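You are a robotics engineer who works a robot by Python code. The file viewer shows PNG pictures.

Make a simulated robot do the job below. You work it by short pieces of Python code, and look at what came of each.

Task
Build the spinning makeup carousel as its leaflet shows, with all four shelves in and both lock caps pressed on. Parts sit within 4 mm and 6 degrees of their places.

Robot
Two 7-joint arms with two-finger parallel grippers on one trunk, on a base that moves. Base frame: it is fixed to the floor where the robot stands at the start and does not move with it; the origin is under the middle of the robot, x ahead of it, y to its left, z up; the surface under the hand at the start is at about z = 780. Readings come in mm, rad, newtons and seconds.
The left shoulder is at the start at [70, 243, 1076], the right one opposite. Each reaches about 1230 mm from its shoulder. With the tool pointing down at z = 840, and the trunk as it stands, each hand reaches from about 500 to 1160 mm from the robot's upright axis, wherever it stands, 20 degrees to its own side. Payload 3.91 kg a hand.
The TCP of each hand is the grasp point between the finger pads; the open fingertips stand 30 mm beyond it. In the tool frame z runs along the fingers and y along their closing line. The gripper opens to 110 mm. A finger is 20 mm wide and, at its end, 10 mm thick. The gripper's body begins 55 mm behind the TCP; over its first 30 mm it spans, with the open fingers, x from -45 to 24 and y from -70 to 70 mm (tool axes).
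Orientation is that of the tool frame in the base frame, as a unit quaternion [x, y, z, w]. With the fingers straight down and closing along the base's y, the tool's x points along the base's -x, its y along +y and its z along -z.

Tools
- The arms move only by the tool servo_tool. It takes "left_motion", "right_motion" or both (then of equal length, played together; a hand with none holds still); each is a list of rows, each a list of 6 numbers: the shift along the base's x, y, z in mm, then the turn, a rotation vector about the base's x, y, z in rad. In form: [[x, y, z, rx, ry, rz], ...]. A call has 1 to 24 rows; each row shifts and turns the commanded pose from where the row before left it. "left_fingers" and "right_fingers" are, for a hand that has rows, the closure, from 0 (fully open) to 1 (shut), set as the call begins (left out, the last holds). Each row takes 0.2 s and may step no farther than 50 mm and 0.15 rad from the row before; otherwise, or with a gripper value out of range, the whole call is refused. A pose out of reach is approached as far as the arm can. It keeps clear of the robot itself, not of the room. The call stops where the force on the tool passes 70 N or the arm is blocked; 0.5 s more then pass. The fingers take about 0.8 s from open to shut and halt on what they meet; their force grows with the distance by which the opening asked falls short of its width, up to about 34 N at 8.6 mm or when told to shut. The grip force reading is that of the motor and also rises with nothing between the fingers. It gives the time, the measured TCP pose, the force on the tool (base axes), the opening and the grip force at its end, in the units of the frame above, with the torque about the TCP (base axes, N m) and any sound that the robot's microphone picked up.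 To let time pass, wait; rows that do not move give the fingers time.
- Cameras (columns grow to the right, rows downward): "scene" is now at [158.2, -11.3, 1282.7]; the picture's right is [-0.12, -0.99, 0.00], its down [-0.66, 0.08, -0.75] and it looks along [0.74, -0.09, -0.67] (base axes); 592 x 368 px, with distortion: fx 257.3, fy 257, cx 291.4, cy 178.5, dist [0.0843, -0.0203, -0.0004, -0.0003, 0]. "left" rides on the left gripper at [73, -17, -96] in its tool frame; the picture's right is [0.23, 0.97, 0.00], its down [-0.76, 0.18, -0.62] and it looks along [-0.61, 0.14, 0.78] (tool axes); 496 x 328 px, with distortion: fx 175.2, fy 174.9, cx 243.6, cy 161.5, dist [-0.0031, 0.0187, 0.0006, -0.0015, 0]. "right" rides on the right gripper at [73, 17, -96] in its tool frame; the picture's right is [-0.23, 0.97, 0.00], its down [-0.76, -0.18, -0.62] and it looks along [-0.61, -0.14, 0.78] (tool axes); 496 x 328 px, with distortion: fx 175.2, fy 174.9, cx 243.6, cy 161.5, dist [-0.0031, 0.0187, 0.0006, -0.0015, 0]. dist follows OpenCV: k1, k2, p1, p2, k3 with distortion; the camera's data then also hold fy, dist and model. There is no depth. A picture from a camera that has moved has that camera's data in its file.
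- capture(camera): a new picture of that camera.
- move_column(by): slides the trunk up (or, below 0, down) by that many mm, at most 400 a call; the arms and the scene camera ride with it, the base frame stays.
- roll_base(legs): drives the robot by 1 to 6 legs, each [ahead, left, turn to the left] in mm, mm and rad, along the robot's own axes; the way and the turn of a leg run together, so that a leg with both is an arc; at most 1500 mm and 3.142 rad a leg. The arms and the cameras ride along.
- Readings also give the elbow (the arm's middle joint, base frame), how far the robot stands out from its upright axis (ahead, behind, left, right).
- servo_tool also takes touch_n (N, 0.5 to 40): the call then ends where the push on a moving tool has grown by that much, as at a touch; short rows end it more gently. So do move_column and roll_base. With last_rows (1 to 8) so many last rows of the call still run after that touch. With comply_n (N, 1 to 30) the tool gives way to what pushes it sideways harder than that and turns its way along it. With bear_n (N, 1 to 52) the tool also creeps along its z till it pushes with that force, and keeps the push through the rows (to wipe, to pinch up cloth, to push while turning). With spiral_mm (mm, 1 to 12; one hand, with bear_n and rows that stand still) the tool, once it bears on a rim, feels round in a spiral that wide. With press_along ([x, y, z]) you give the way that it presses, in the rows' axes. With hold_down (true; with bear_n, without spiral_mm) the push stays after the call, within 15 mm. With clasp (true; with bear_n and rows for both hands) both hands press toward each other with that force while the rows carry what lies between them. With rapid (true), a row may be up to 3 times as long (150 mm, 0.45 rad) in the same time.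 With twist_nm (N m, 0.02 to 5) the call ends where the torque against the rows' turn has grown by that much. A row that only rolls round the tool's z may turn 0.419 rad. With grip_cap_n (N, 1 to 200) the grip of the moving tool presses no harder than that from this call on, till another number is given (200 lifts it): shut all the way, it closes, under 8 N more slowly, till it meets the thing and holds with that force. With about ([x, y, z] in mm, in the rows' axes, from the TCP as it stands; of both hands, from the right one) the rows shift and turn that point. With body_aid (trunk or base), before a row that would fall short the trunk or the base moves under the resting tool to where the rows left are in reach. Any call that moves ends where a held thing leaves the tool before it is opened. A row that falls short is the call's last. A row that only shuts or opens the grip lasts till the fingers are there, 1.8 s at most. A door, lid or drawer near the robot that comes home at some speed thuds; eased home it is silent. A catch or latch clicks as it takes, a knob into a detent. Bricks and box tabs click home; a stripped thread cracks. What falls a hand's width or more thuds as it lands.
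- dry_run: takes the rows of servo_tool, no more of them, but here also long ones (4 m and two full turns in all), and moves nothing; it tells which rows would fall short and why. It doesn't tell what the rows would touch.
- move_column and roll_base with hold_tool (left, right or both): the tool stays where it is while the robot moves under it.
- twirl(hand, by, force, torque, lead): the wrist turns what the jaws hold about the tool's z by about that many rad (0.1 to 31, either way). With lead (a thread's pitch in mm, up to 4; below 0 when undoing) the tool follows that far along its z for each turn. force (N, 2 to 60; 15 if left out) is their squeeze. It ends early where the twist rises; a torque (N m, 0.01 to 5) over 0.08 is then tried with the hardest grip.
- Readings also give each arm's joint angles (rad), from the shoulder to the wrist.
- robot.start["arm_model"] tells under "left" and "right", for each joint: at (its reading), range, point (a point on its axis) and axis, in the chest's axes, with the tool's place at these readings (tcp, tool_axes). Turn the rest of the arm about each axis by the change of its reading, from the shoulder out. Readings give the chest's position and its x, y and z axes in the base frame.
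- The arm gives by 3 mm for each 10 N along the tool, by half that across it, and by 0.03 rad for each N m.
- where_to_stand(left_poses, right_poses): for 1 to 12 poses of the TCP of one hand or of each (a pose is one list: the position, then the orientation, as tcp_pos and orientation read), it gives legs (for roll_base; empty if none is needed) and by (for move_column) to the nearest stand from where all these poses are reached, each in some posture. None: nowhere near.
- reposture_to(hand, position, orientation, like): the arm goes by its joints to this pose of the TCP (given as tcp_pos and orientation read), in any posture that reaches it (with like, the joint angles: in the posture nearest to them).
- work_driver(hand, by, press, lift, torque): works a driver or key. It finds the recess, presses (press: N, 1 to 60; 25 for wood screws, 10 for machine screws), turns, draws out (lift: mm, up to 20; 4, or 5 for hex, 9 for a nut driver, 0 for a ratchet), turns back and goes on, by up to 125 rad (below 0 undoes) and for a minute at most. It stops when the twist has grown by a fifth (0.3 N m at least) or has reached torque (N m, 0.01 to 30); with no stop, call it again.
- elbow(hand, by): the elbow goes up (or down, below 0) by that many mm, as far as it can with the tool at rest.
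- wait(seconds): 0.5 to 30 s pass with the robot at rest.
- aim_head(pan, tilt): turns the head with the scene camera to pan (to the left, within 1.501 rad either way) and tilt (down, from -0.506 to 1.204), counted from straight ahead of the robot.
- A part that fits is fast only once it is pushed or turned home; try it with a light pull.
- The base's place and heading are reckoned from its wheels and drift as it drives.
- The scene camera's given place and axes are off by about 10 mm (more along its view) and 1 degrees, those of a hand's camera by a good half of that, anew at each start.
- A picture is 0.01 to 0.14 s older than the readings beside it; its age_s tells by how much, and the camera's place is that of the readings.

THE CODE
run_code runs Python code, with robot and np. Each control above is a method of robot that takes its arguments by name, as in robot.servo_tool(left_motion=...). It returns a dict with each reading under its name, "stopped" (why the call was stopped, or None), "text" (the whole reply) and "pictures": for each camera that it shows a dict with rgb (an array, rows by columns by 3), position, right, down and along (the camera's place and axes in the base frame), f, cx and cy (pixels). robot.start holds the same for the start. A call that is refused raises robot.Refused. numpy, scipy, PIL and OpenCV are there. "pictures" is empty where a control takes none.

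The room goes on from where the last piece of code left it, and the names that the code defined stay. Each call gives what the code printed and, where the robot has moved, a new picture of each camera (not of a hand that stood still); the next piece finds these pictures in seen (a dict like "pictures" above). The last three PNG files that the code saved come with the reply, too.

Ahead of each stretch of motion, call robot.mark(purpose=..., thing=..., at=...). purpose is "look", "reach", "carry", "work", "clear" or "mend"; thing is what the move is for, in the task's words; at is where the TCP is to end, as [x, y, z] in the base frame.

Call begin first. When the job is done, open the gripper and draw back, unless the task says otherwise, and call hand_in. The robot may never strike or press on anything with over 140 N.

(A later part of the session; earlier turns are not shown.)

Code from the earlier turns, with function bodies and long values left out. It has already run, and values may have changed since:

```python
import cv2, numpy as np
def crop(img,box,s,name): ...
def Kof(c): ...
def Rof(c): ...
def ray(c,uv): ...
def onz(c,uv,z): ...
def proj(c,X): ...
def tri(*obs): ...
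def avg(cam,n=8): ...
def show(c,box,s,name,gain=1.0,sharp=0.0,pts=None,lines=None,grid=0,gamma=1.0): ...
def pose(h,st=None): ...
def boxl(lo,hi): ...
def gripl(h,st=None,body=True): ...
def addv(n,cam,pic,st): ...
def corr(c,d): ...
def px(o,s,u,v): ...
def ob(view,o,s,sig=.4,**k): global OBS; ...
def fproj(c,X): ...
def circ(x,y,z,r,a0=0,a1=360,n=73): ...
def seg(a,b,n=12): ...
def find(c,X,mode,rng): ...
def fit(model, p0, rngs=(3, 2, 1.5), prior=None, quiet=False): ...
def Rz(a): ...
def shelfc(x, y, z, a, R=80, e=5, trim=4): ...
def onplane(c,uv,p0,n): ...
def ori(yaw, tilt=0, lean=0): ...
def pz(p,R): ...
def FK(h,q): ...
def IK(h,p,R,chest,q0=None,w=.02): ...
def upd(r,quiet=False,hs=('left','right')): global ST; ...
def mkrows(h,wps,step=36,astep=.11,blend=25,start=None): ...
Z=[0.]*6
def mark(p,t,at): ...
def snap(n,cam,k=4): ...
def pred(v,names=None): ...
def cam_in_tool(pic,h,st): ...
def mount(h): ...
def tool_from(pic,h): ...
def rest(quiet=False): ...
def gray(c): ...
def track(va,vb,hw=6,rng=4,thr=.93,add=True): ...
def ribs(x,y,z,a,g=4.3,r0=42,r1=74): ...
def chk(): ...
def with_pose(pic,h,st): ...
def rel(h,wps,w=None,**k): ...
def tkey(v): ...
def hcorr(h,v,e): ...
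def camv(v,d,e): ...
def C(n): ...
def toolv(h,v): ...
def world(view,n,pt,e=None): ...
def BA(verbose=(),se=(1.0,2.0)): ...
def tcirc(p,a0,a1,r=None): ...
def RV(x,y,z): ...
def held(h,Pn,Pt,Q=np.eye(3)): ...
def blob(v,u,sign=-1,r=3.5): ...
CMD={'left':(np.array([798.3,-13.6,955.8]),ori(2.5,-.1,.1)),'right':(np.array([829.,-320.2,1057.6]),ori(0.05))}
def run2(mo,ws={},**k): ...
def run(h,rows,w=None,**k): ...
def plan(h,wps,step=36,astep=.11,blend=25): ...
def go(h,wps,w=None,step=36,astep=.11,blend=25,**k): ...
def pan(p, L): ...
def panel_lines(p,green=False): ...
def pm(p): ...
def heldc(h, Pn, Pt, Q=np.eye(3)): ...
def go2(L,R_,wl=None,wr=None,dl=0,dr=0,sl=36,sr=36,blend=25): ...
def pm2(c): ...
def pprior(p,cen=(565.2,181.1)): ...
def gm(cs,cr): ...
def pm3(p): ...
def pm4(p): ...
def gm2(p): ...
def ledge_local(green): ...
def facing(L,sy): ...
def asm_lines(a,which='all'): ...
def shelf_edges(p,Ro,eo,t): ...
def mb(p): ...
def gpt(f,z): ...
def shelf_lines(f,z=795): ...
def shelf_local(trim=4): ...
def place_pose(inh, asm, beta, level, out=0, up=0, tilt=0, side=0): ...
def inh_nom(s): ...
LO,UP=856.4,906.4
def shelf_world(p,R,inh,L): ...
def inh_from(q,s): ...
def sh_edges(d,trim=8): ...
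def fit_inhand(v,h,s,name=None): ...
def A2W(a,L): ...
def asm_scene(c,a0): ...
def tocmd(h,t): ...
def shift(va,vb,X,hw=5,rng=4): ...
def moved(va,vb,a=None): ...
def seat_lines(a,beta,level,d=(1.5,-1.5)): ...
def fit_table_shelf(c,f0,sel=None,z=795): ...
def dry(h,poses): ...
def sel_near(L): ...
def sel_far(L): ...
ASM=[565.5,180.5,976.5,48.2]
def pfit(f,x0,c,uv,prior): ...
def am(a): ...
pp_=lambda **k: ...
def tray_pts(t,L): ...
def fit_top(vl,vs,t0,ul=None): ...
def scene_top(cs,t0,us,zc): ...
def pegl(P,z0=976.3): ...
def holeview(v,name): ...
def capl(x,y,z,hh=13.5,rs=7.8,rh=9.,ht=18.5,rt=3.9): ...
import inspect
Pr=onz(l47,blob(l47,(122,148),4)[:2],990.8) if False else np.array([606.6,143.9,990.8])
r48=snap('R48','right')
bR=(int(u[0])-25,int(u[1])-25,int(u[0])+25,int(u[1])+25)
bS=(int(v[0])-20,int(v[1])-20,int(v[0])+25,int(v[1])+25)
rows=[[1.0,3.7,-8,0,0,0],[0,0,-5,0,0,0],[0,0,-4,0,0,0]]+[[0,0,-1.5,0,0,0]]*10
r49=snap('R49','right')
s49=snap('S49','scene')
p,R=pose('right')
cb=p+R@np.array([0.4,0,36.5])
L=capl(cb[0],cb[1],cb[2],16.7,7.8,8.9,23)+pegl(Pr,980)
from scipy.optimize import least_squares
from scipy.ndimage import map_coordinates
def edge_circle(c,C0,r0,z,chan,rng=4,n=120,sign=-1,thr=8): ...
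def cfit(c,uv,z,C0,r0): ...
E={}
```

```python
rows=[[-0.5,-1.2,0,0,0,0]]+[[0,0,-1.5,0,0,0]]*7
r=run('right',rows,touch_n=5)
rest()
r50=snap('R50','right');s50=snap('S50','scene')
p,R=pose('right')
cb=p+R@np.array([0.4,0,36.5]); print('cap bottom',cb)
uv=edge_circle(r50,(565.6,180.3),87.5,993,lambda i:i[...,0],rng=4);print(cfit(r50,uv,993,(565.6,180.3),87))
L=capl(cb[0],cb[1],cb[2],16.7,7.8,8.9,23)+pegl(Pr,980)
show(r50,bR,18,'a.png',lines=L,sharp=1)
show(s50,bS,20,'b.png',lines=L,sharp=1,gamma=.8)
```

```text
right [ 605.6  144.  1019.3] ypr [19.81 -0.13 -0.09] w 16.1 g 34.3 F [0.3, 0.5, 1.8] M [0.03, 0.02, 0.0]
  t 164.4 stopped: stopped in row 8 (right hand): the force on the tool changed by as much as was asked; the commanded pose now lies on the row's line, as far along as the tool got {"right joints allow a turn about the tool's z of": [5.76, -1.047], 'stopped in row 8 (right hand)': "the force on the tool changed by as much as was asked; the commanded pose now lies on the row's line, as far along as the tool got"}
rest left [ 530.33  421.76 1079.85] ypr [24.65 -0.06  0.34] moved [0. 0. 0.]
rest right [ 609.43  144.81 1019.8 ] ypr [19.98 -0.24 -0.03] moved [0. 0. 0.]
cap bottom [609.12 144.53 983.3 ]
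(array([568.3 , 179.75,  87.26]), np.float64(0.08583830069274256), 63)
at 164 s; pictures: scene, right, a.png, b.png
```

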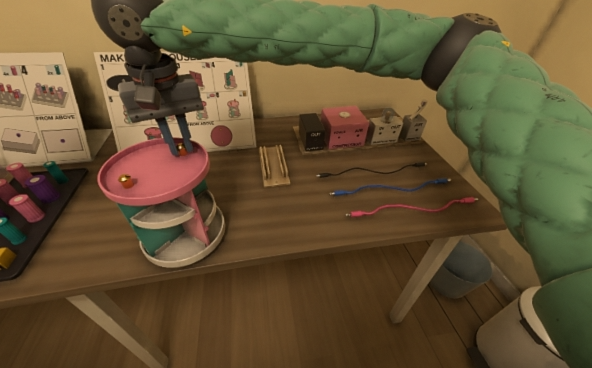

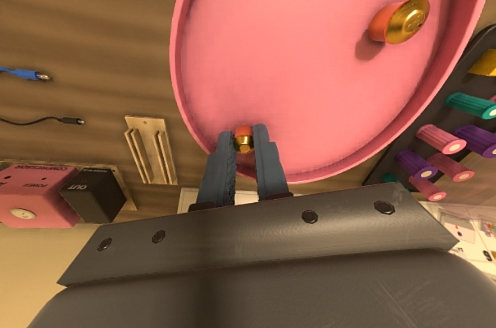

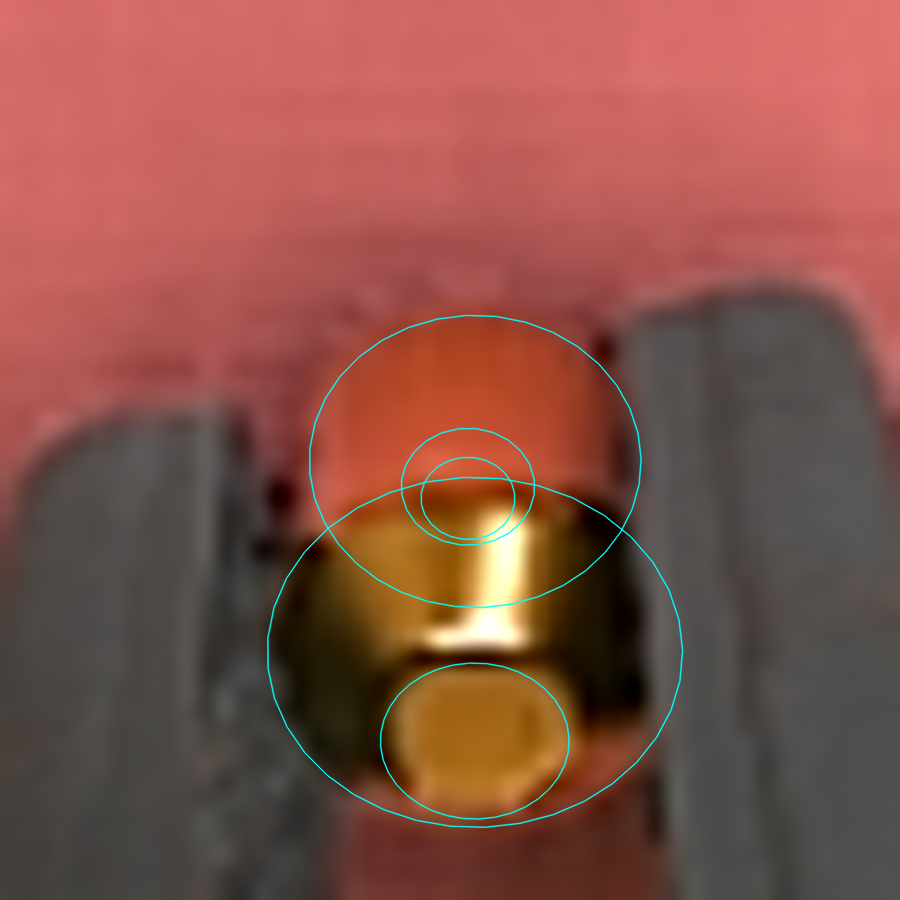

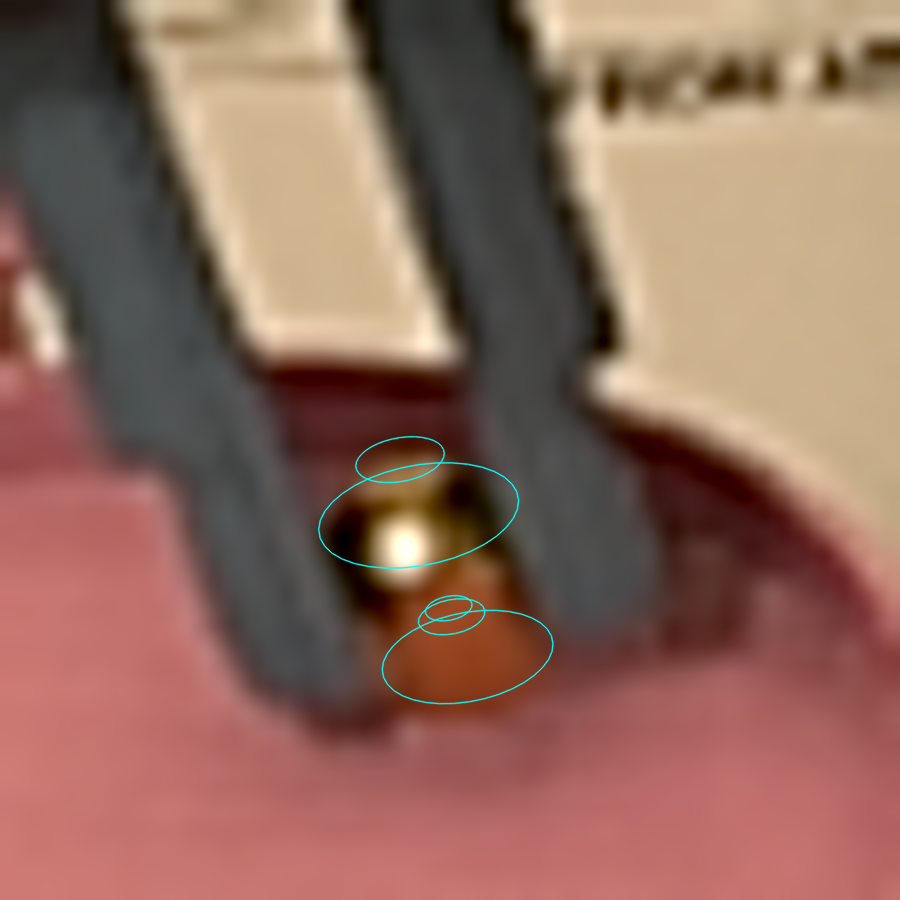

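```python
mark('work','press the right lock cap home',(606.8,144,1018))
rows=[[0,0,-1.0,0,0,0]]*9+[Z,Z]
r=run('right',rows,touch_n=30)
print(r.get('heard'))
if r.get('heard') and 'snap' in r['heard']:
    F=r['right_mean force'][2] if 'right_mean force' in r else r['right_force'][2]
    up=(F+2.5)*0.4
    print('up',up)
    mark('work','light pull on the right lock cap',(606.8,144,1020))
    r=run('right',[[0,0,up*f,0,0,0] for f in (.34,.34,.2,.12)]+[Z,Z,Z])
rest()
r51=snap('R51','right');s51=snap('S51','scene')
uv=edge_circle(r51,(565.6,180.3),87.5,993,lambda i:i[...,0],rng=4);print(cfit(r51,uv,993,(565.6,180.3),87))
show(r51,bR,18,'a.png',sharp=1)
show(s51,bS,20,'b.png',sharp=1,gamma=.8)
show(s51,(70,110,250,290),5,'c.png',sharp=1,gamma=.8)
```

```text
right [ 607.2  144.9 1018.2] ypr [19.81 -0.02 -0.11] w 16.1 g 34.4 F [0.9, -1.1, 19.2] M [0.0, 0.02, 0.05]
  t 166.8 stopped: None {'left_mean force': [-0.35, 0.42, 0.25], 'right_mean force': [0.93, -1.13, 18.62], "right joints allow a turn about the tool's z of": [5.76, -1.047], 'heard': 'snap'}
snap
up 8.448
right [ 606.6  144.7 1017.9] ypr [19.81 -0.13 -0.09] w 16.1 g 34.2 F [1.1, -0.7, -0.5] M [0.04, -0.03, 0.01]
  t 168.3 stopped: None {'left_mean force': [0.1, -0.17, -0.02], 'right_mean force': [0.73, -0.41, -0.15], "right joints allow a turn about the tool's z of": [5.76, -1.047]}
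rest left [ 530.26  421.67 1080.17] ypr [24.65 -0.06  0.33] moved [ 1.26 -0.43  1.87]
rest right [ 607.38  145.67 1019.64] ypr [19.91 -0.22 -0.06] moved [0.78 0.97 1.74]
(array([566.97, 180.64,  87.67]), np.float64(0.08247590265020932), 68)
at 168 s; pictures: scene, a.png, b.png, c.png
```

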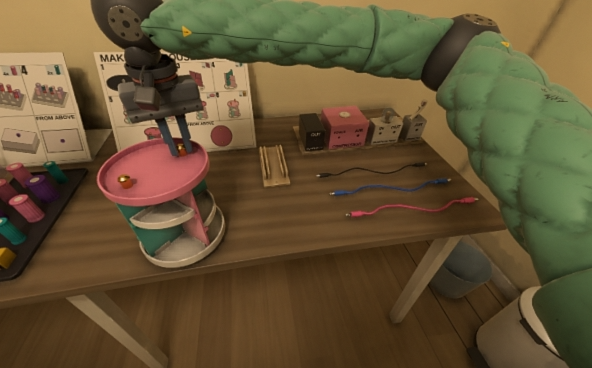

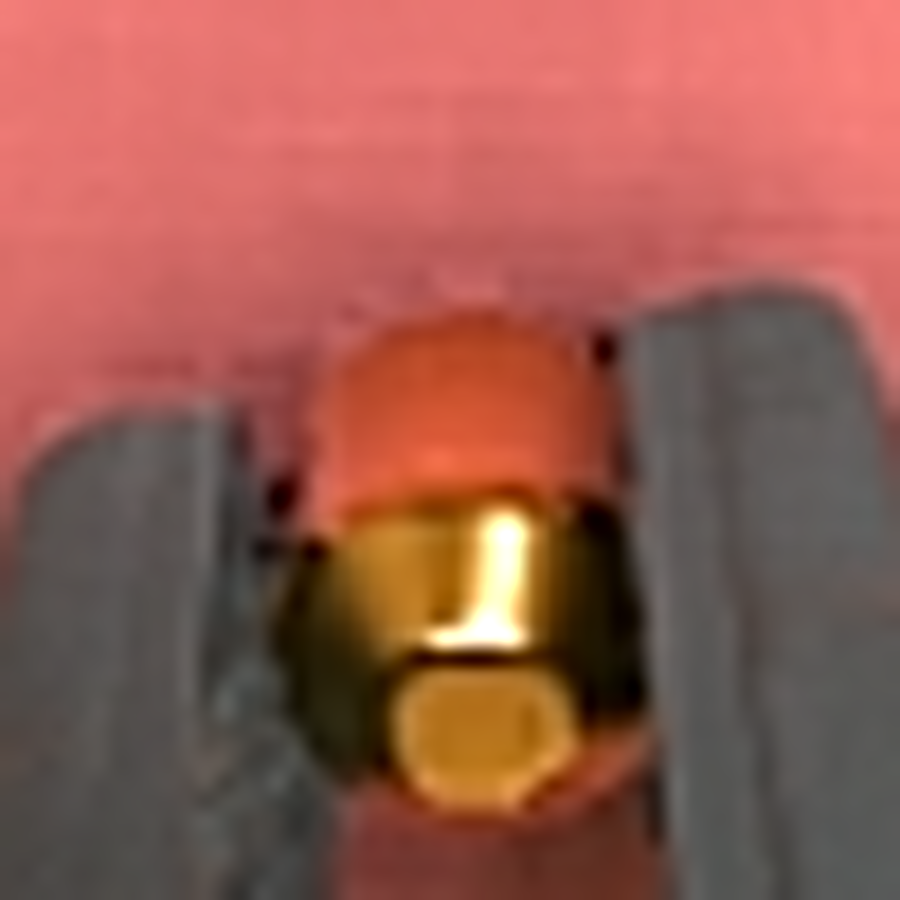

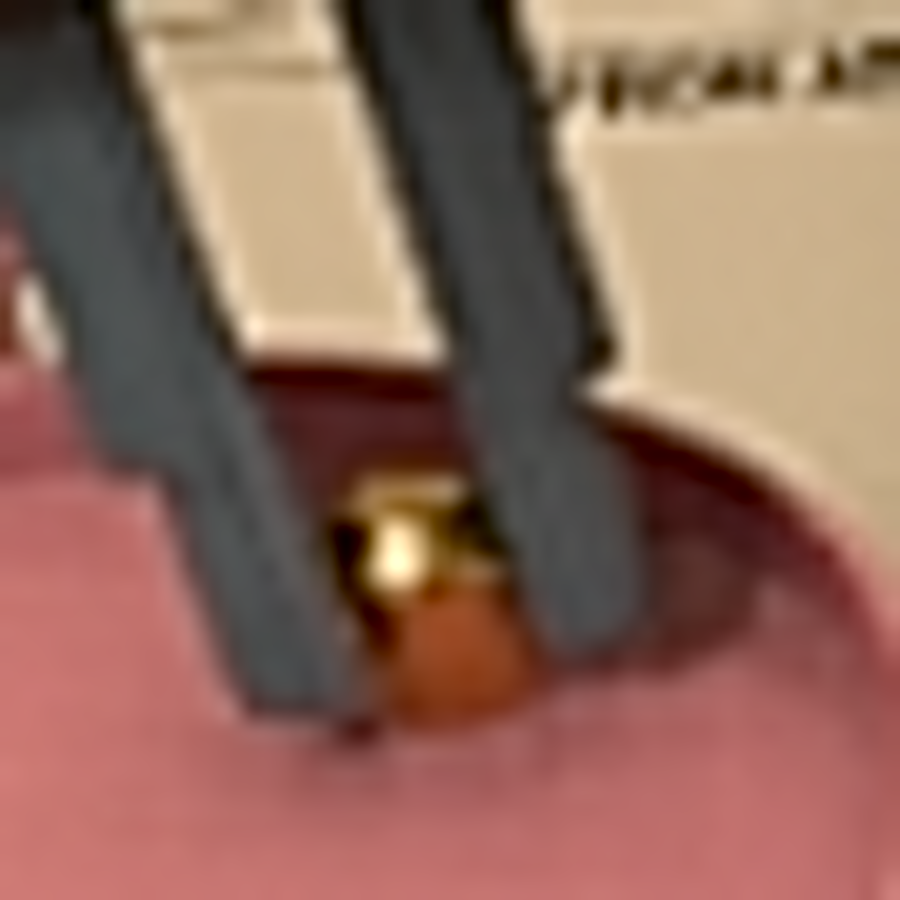

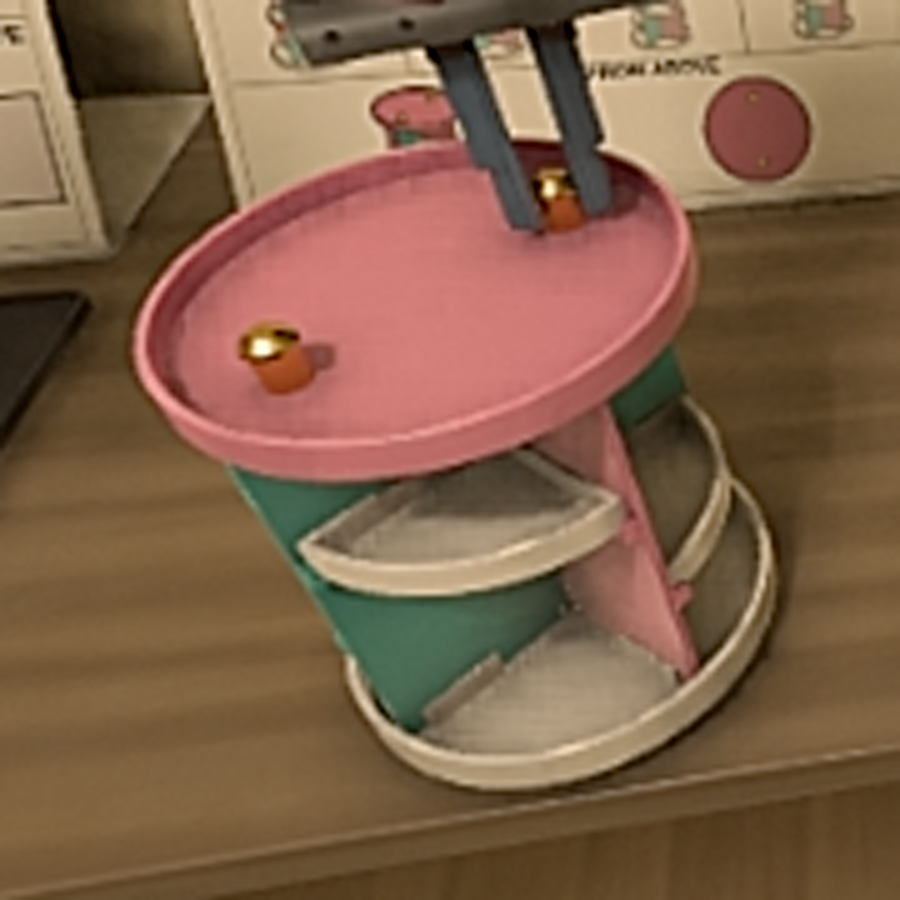

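```python
r=run('right',[[0,0,1.3,0,0,0],Z,Z,Z])
rest()
r52=snap('R52','right')
uv=edge_circle(r52,(565.6,180.3),87.5,993,lambda i:i[...,0],rng=4);q=cfit(r52,uv,993,(565.6,180.3),87)[0]
for c,rad in ((r50,87.26),(r51,87.67),(r52,q[2])): print('cam over rim',(c['position'][2]-993)*87/rad)
```

```text
right [ 607.   144.7 1018.8] ypr [19.92 -0.02 -0.11] w 16.1 g 34.1 F [-0.4, 1.0, -3.4] M [0.06, 0.05, 0.0]
  t 169.3 stopped: None {'left_mean force': [-0.24, 0.1, -0.13], 'right_mean force': [-0.69, 0.83, -3.51], "right joints allow a turn about the tool's z of": [5.76, -1.047]}
rest left [ 530.25  421.67 1080.06] ypr [24.65 -0.06  0.33] moved [ 1.25 -0.53  1.86]
rest right [ 608.16  145.98 1018.8 ] ypr [19.92 -0.01  0.  ] moved [ 1.16  1.28 -0.  ]
cam over rim 120.75722236429917
cam over rim 119.99422467522734
cam over rim 120.28992305349767
at 169 s; pictures: scene
```

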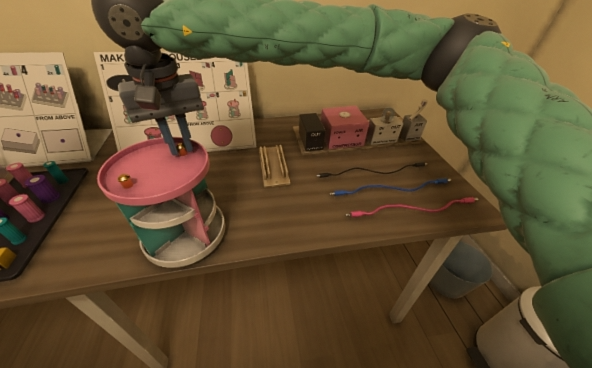

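```python
mark('clear','right lock cap',(540,-90,1078))
r=run('right',[[0,0,-1.1,0,0,0],Z],w=25)
assert r['right_gripper_width']>21, r['right_gripper_width']
pr,Rc=CMD['right']
r=go('right',[pr+[0,0,58],(np.array([540,-90,1078.]),Rc)],blend=20)
print(r.get('heard'))
rest()
r53=snap('R53','right');s53=snap('S53','scene');l53=snap('L53','left')
print(ASM)
show(s53,(80,120,250,280),6,'a.png',sharp=1,gamma=.8)
show(r53,(296,60,496,280),5,'b.png',sharp=.5,gamma=.8)
show(l53,(0,0,200,110),5,'c.png',sharp=1,gamma=.8)
```

```text
right [ 607.   144.2 1018.6] ypr [19.92 -0.11  0.02] w 24.9 g 0.1 F [0.5, 0.1, 0.4] M [-0.01, 0.0, 0.05]
  t 170.4 stopped: None {"right joints allow a turn about the tool's z of": [5.76, -1.047]}
right [ 537.9  -91.5 1079.1] ypr [19.92 -0.02 -0.11] w 24.9 g 0.0 F [-0.5, -0.4, 0.8] M [0.03, -0.05, -0.03]
  t 173.0 stopped: None {"right joints allow a turn about the tool's z of": [5.585, -1.047]}
None
rest left [ 530.23  421.55 1079.94] ypr [24.65 -0.06  0.35] moved [ 1.23 -0.55  1.84]
rest right [ 539.64  -89.88 1077.97] ypr [20.04 -0.09 -0.03] moved [ 1.74  1.62 -1.13]
[565.5, 180.5, 976.5, 48.2]
at 173 s; pictures: scene, right, a.png, b.png, c.png
```

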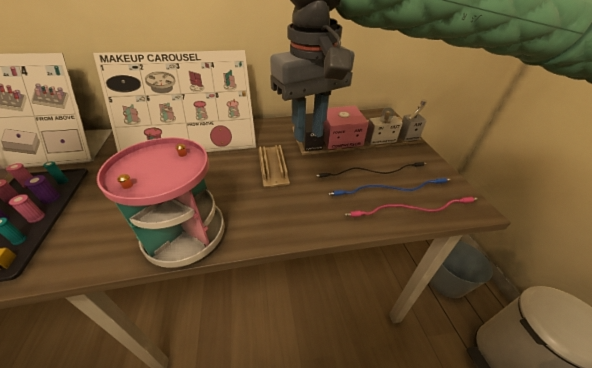

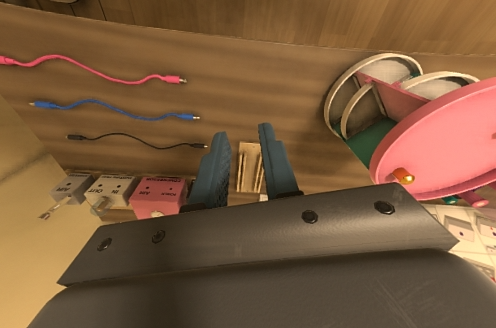

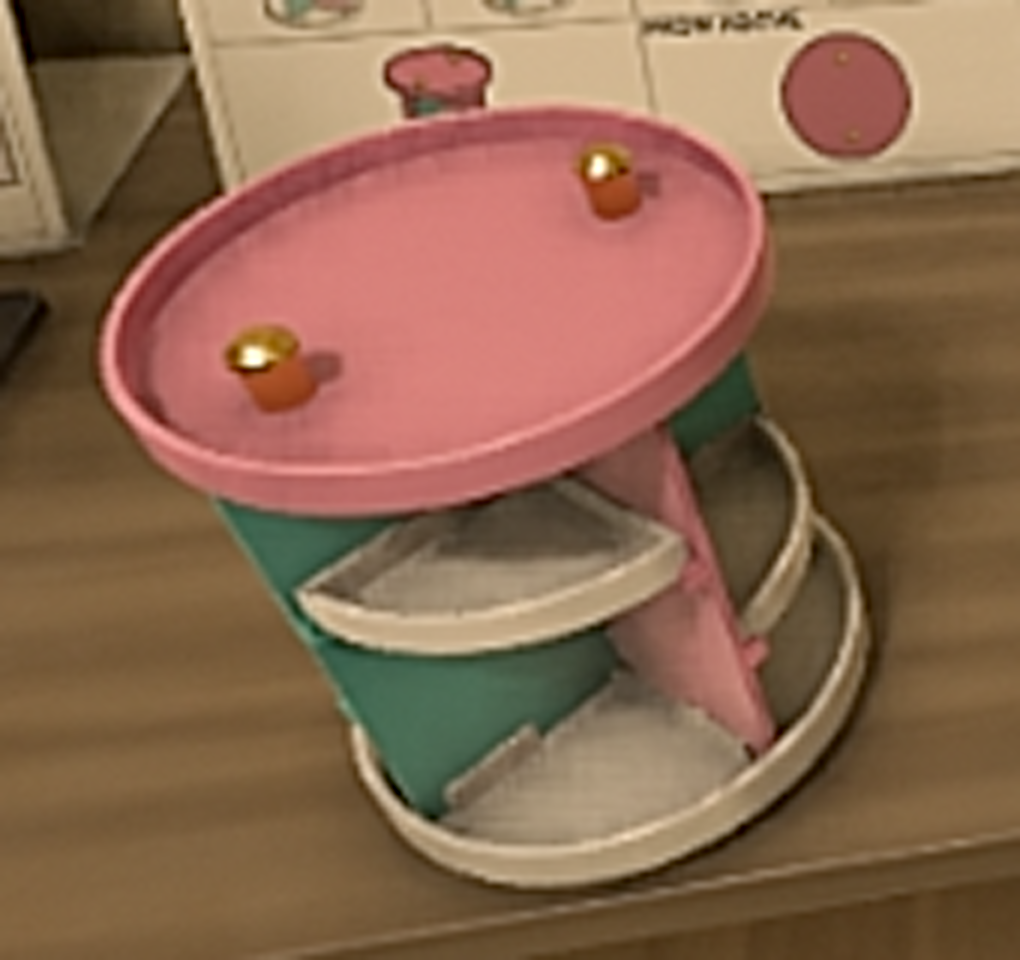

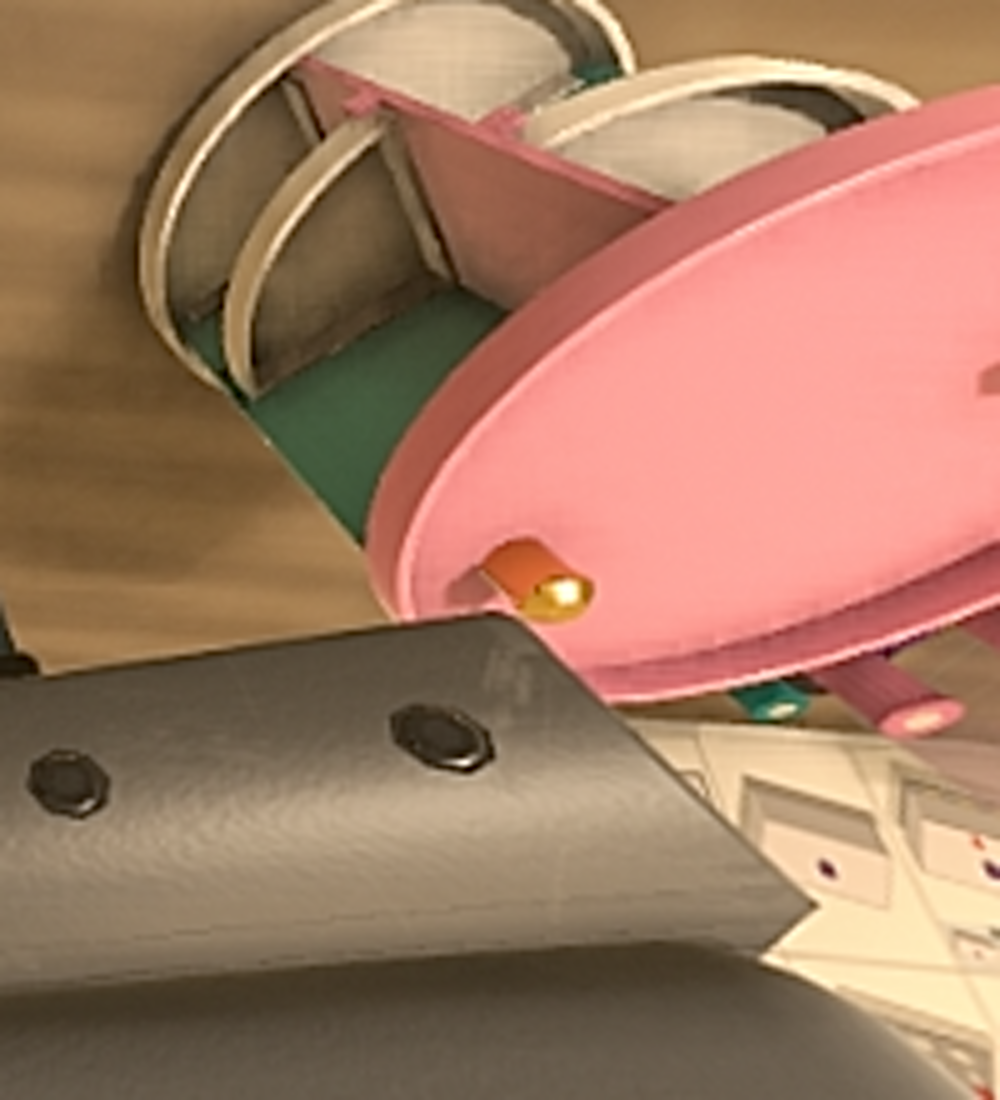

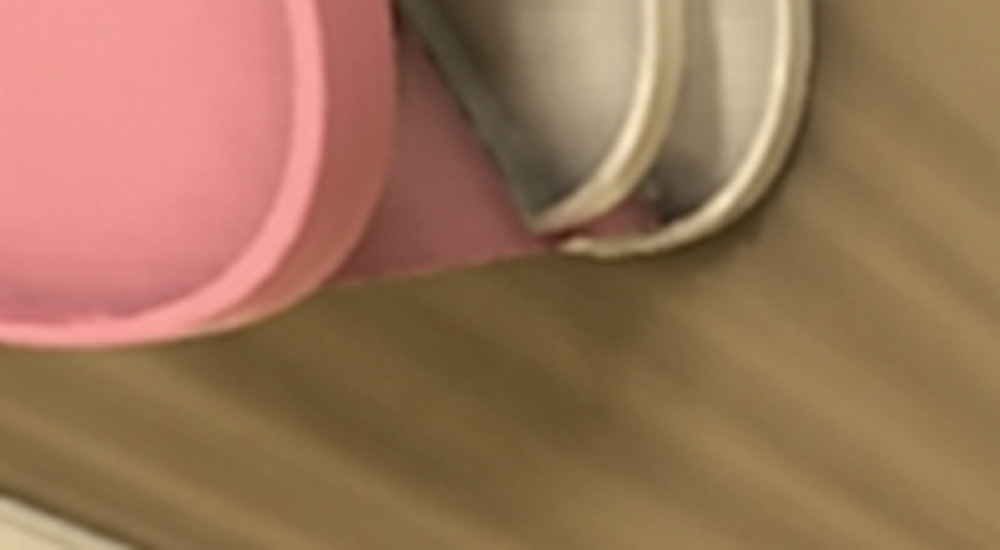

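```python
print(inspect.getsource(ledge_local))
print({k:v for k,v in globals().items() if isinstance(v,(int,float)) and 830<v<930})
zs=sorted({round(float(z),1) for l in ledge_local(False) for z in np.array(l)[:,2]});print([976.5+z for z in zs])
```

```text
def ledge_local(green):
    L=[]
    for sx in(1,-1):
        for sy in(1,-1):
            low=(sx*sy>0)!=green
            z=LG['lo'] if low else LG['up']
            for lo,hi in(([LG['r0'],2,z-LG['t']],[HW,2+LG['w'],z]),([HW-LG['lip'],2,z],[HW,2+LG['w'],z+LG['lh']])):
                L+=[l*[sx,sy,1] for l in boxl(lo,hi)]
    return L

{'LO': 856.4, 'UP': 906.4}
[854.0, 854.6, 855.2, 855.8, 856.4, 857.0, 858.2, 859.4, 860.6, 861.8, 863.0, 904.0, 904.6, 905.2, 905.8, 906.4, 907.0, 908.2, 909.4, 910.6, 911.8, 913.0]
at 173 s; pictures: none, as the robot has not moved
```

```python
a=[565.6,180.6,976.5,48.2]
L=[]
for beta,lev in ((93.2,LO),(273.2,LO),(3.2,UP),(183.2,UP)): L+=seat_lines(a,beta,lev,d=(1.5,))
print(np.round([np.mean(np.vstack(seat_lines(a,b,LO)),0) for b in (3.2,93.2)]))
for sgn in (1,-1):
    q=np.array(a[:2])+sgn*55*np.array([np.cos(np.radians(138.2)),np.sin(np.radians(138.2))]); L+=capl(q[0],q[1],980.8,16.7,7.8,8.9,22)
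show(s53,(80,120,250,280),6,'a.png',sharp=1,gamma=.8,lines=L)
show(r53,(296,40,496,220),5,'b.png',sharp=.5,gamma=.8,lines=L)
show(l53,(0,0,170,100),6,'c.png',sharp=1,gamma=.8,lines=L)
```

```text
[[614. 183. 871.]
 [563. 229. 871.]]
at 173 s; pictures: a.png, b.png, c.png
```

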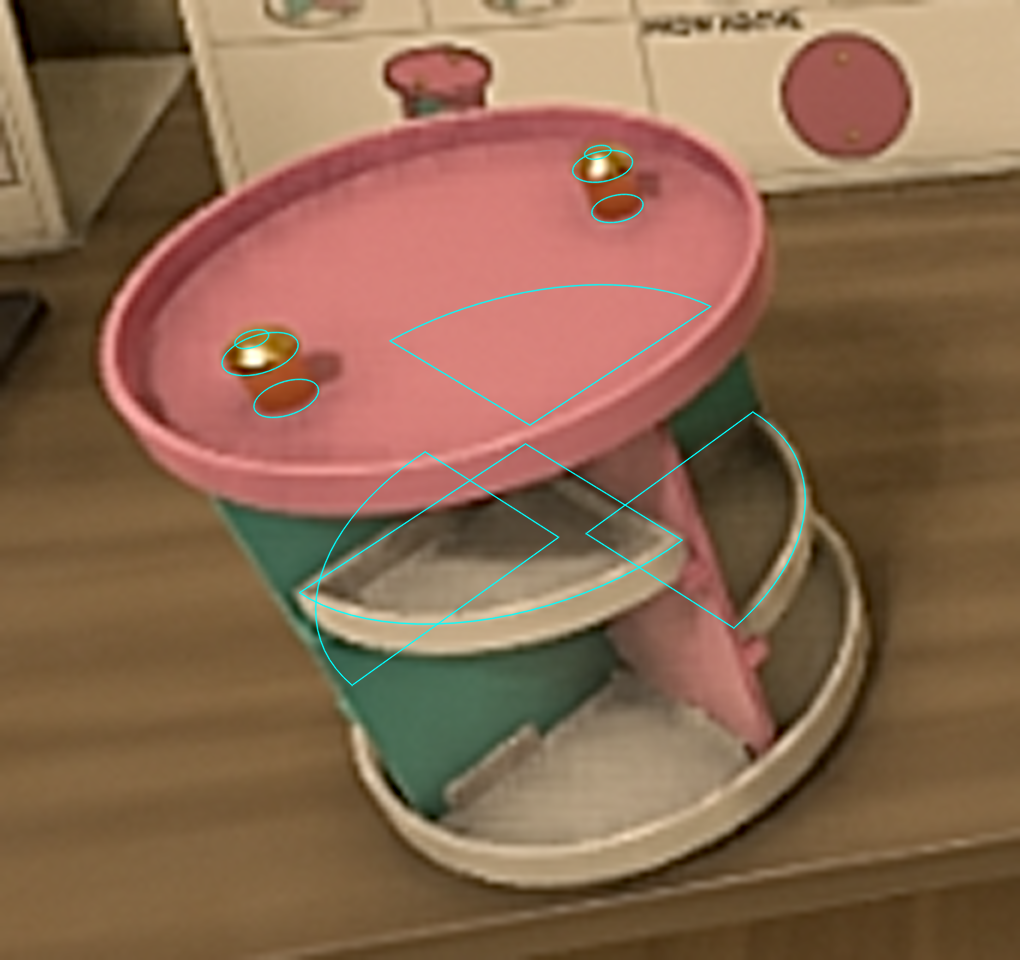

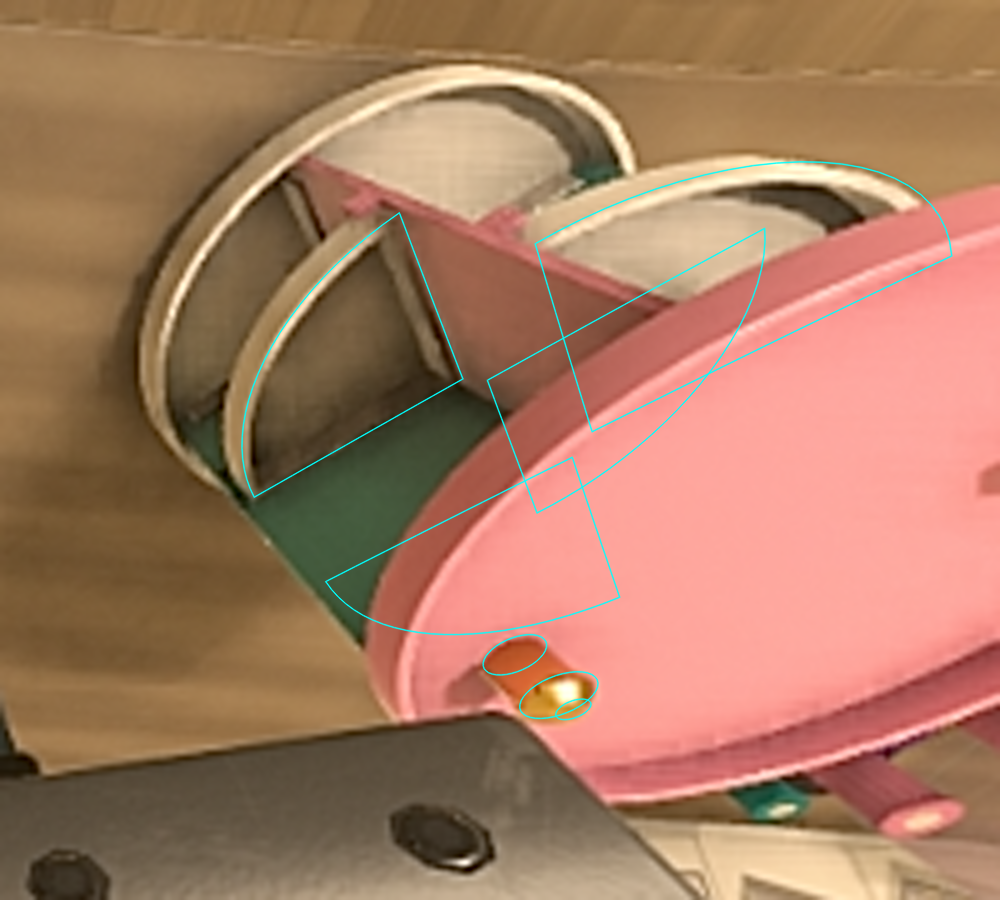

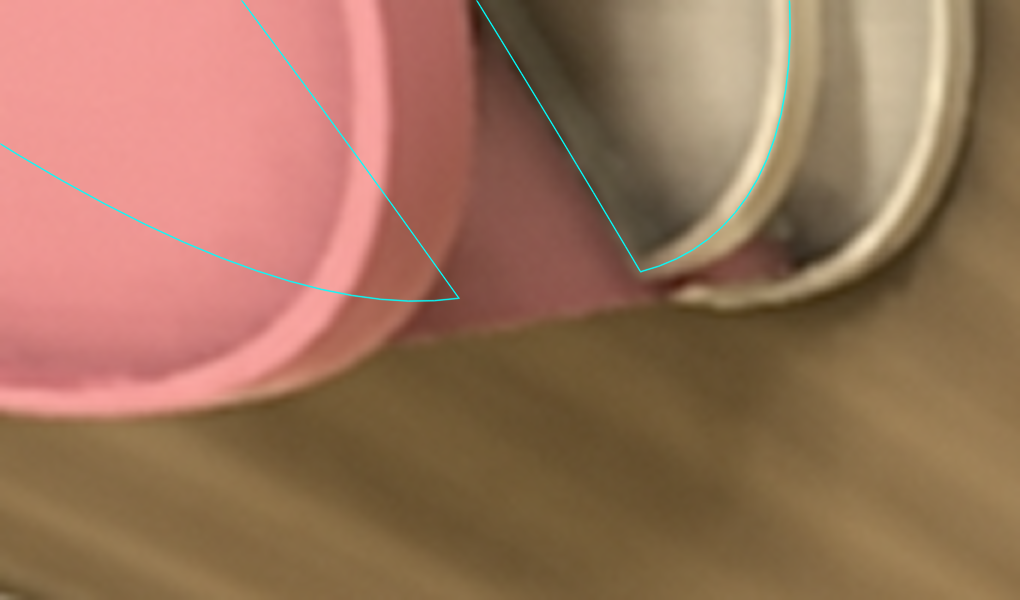

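Request:
hand_in()

```text
Handed in.
```

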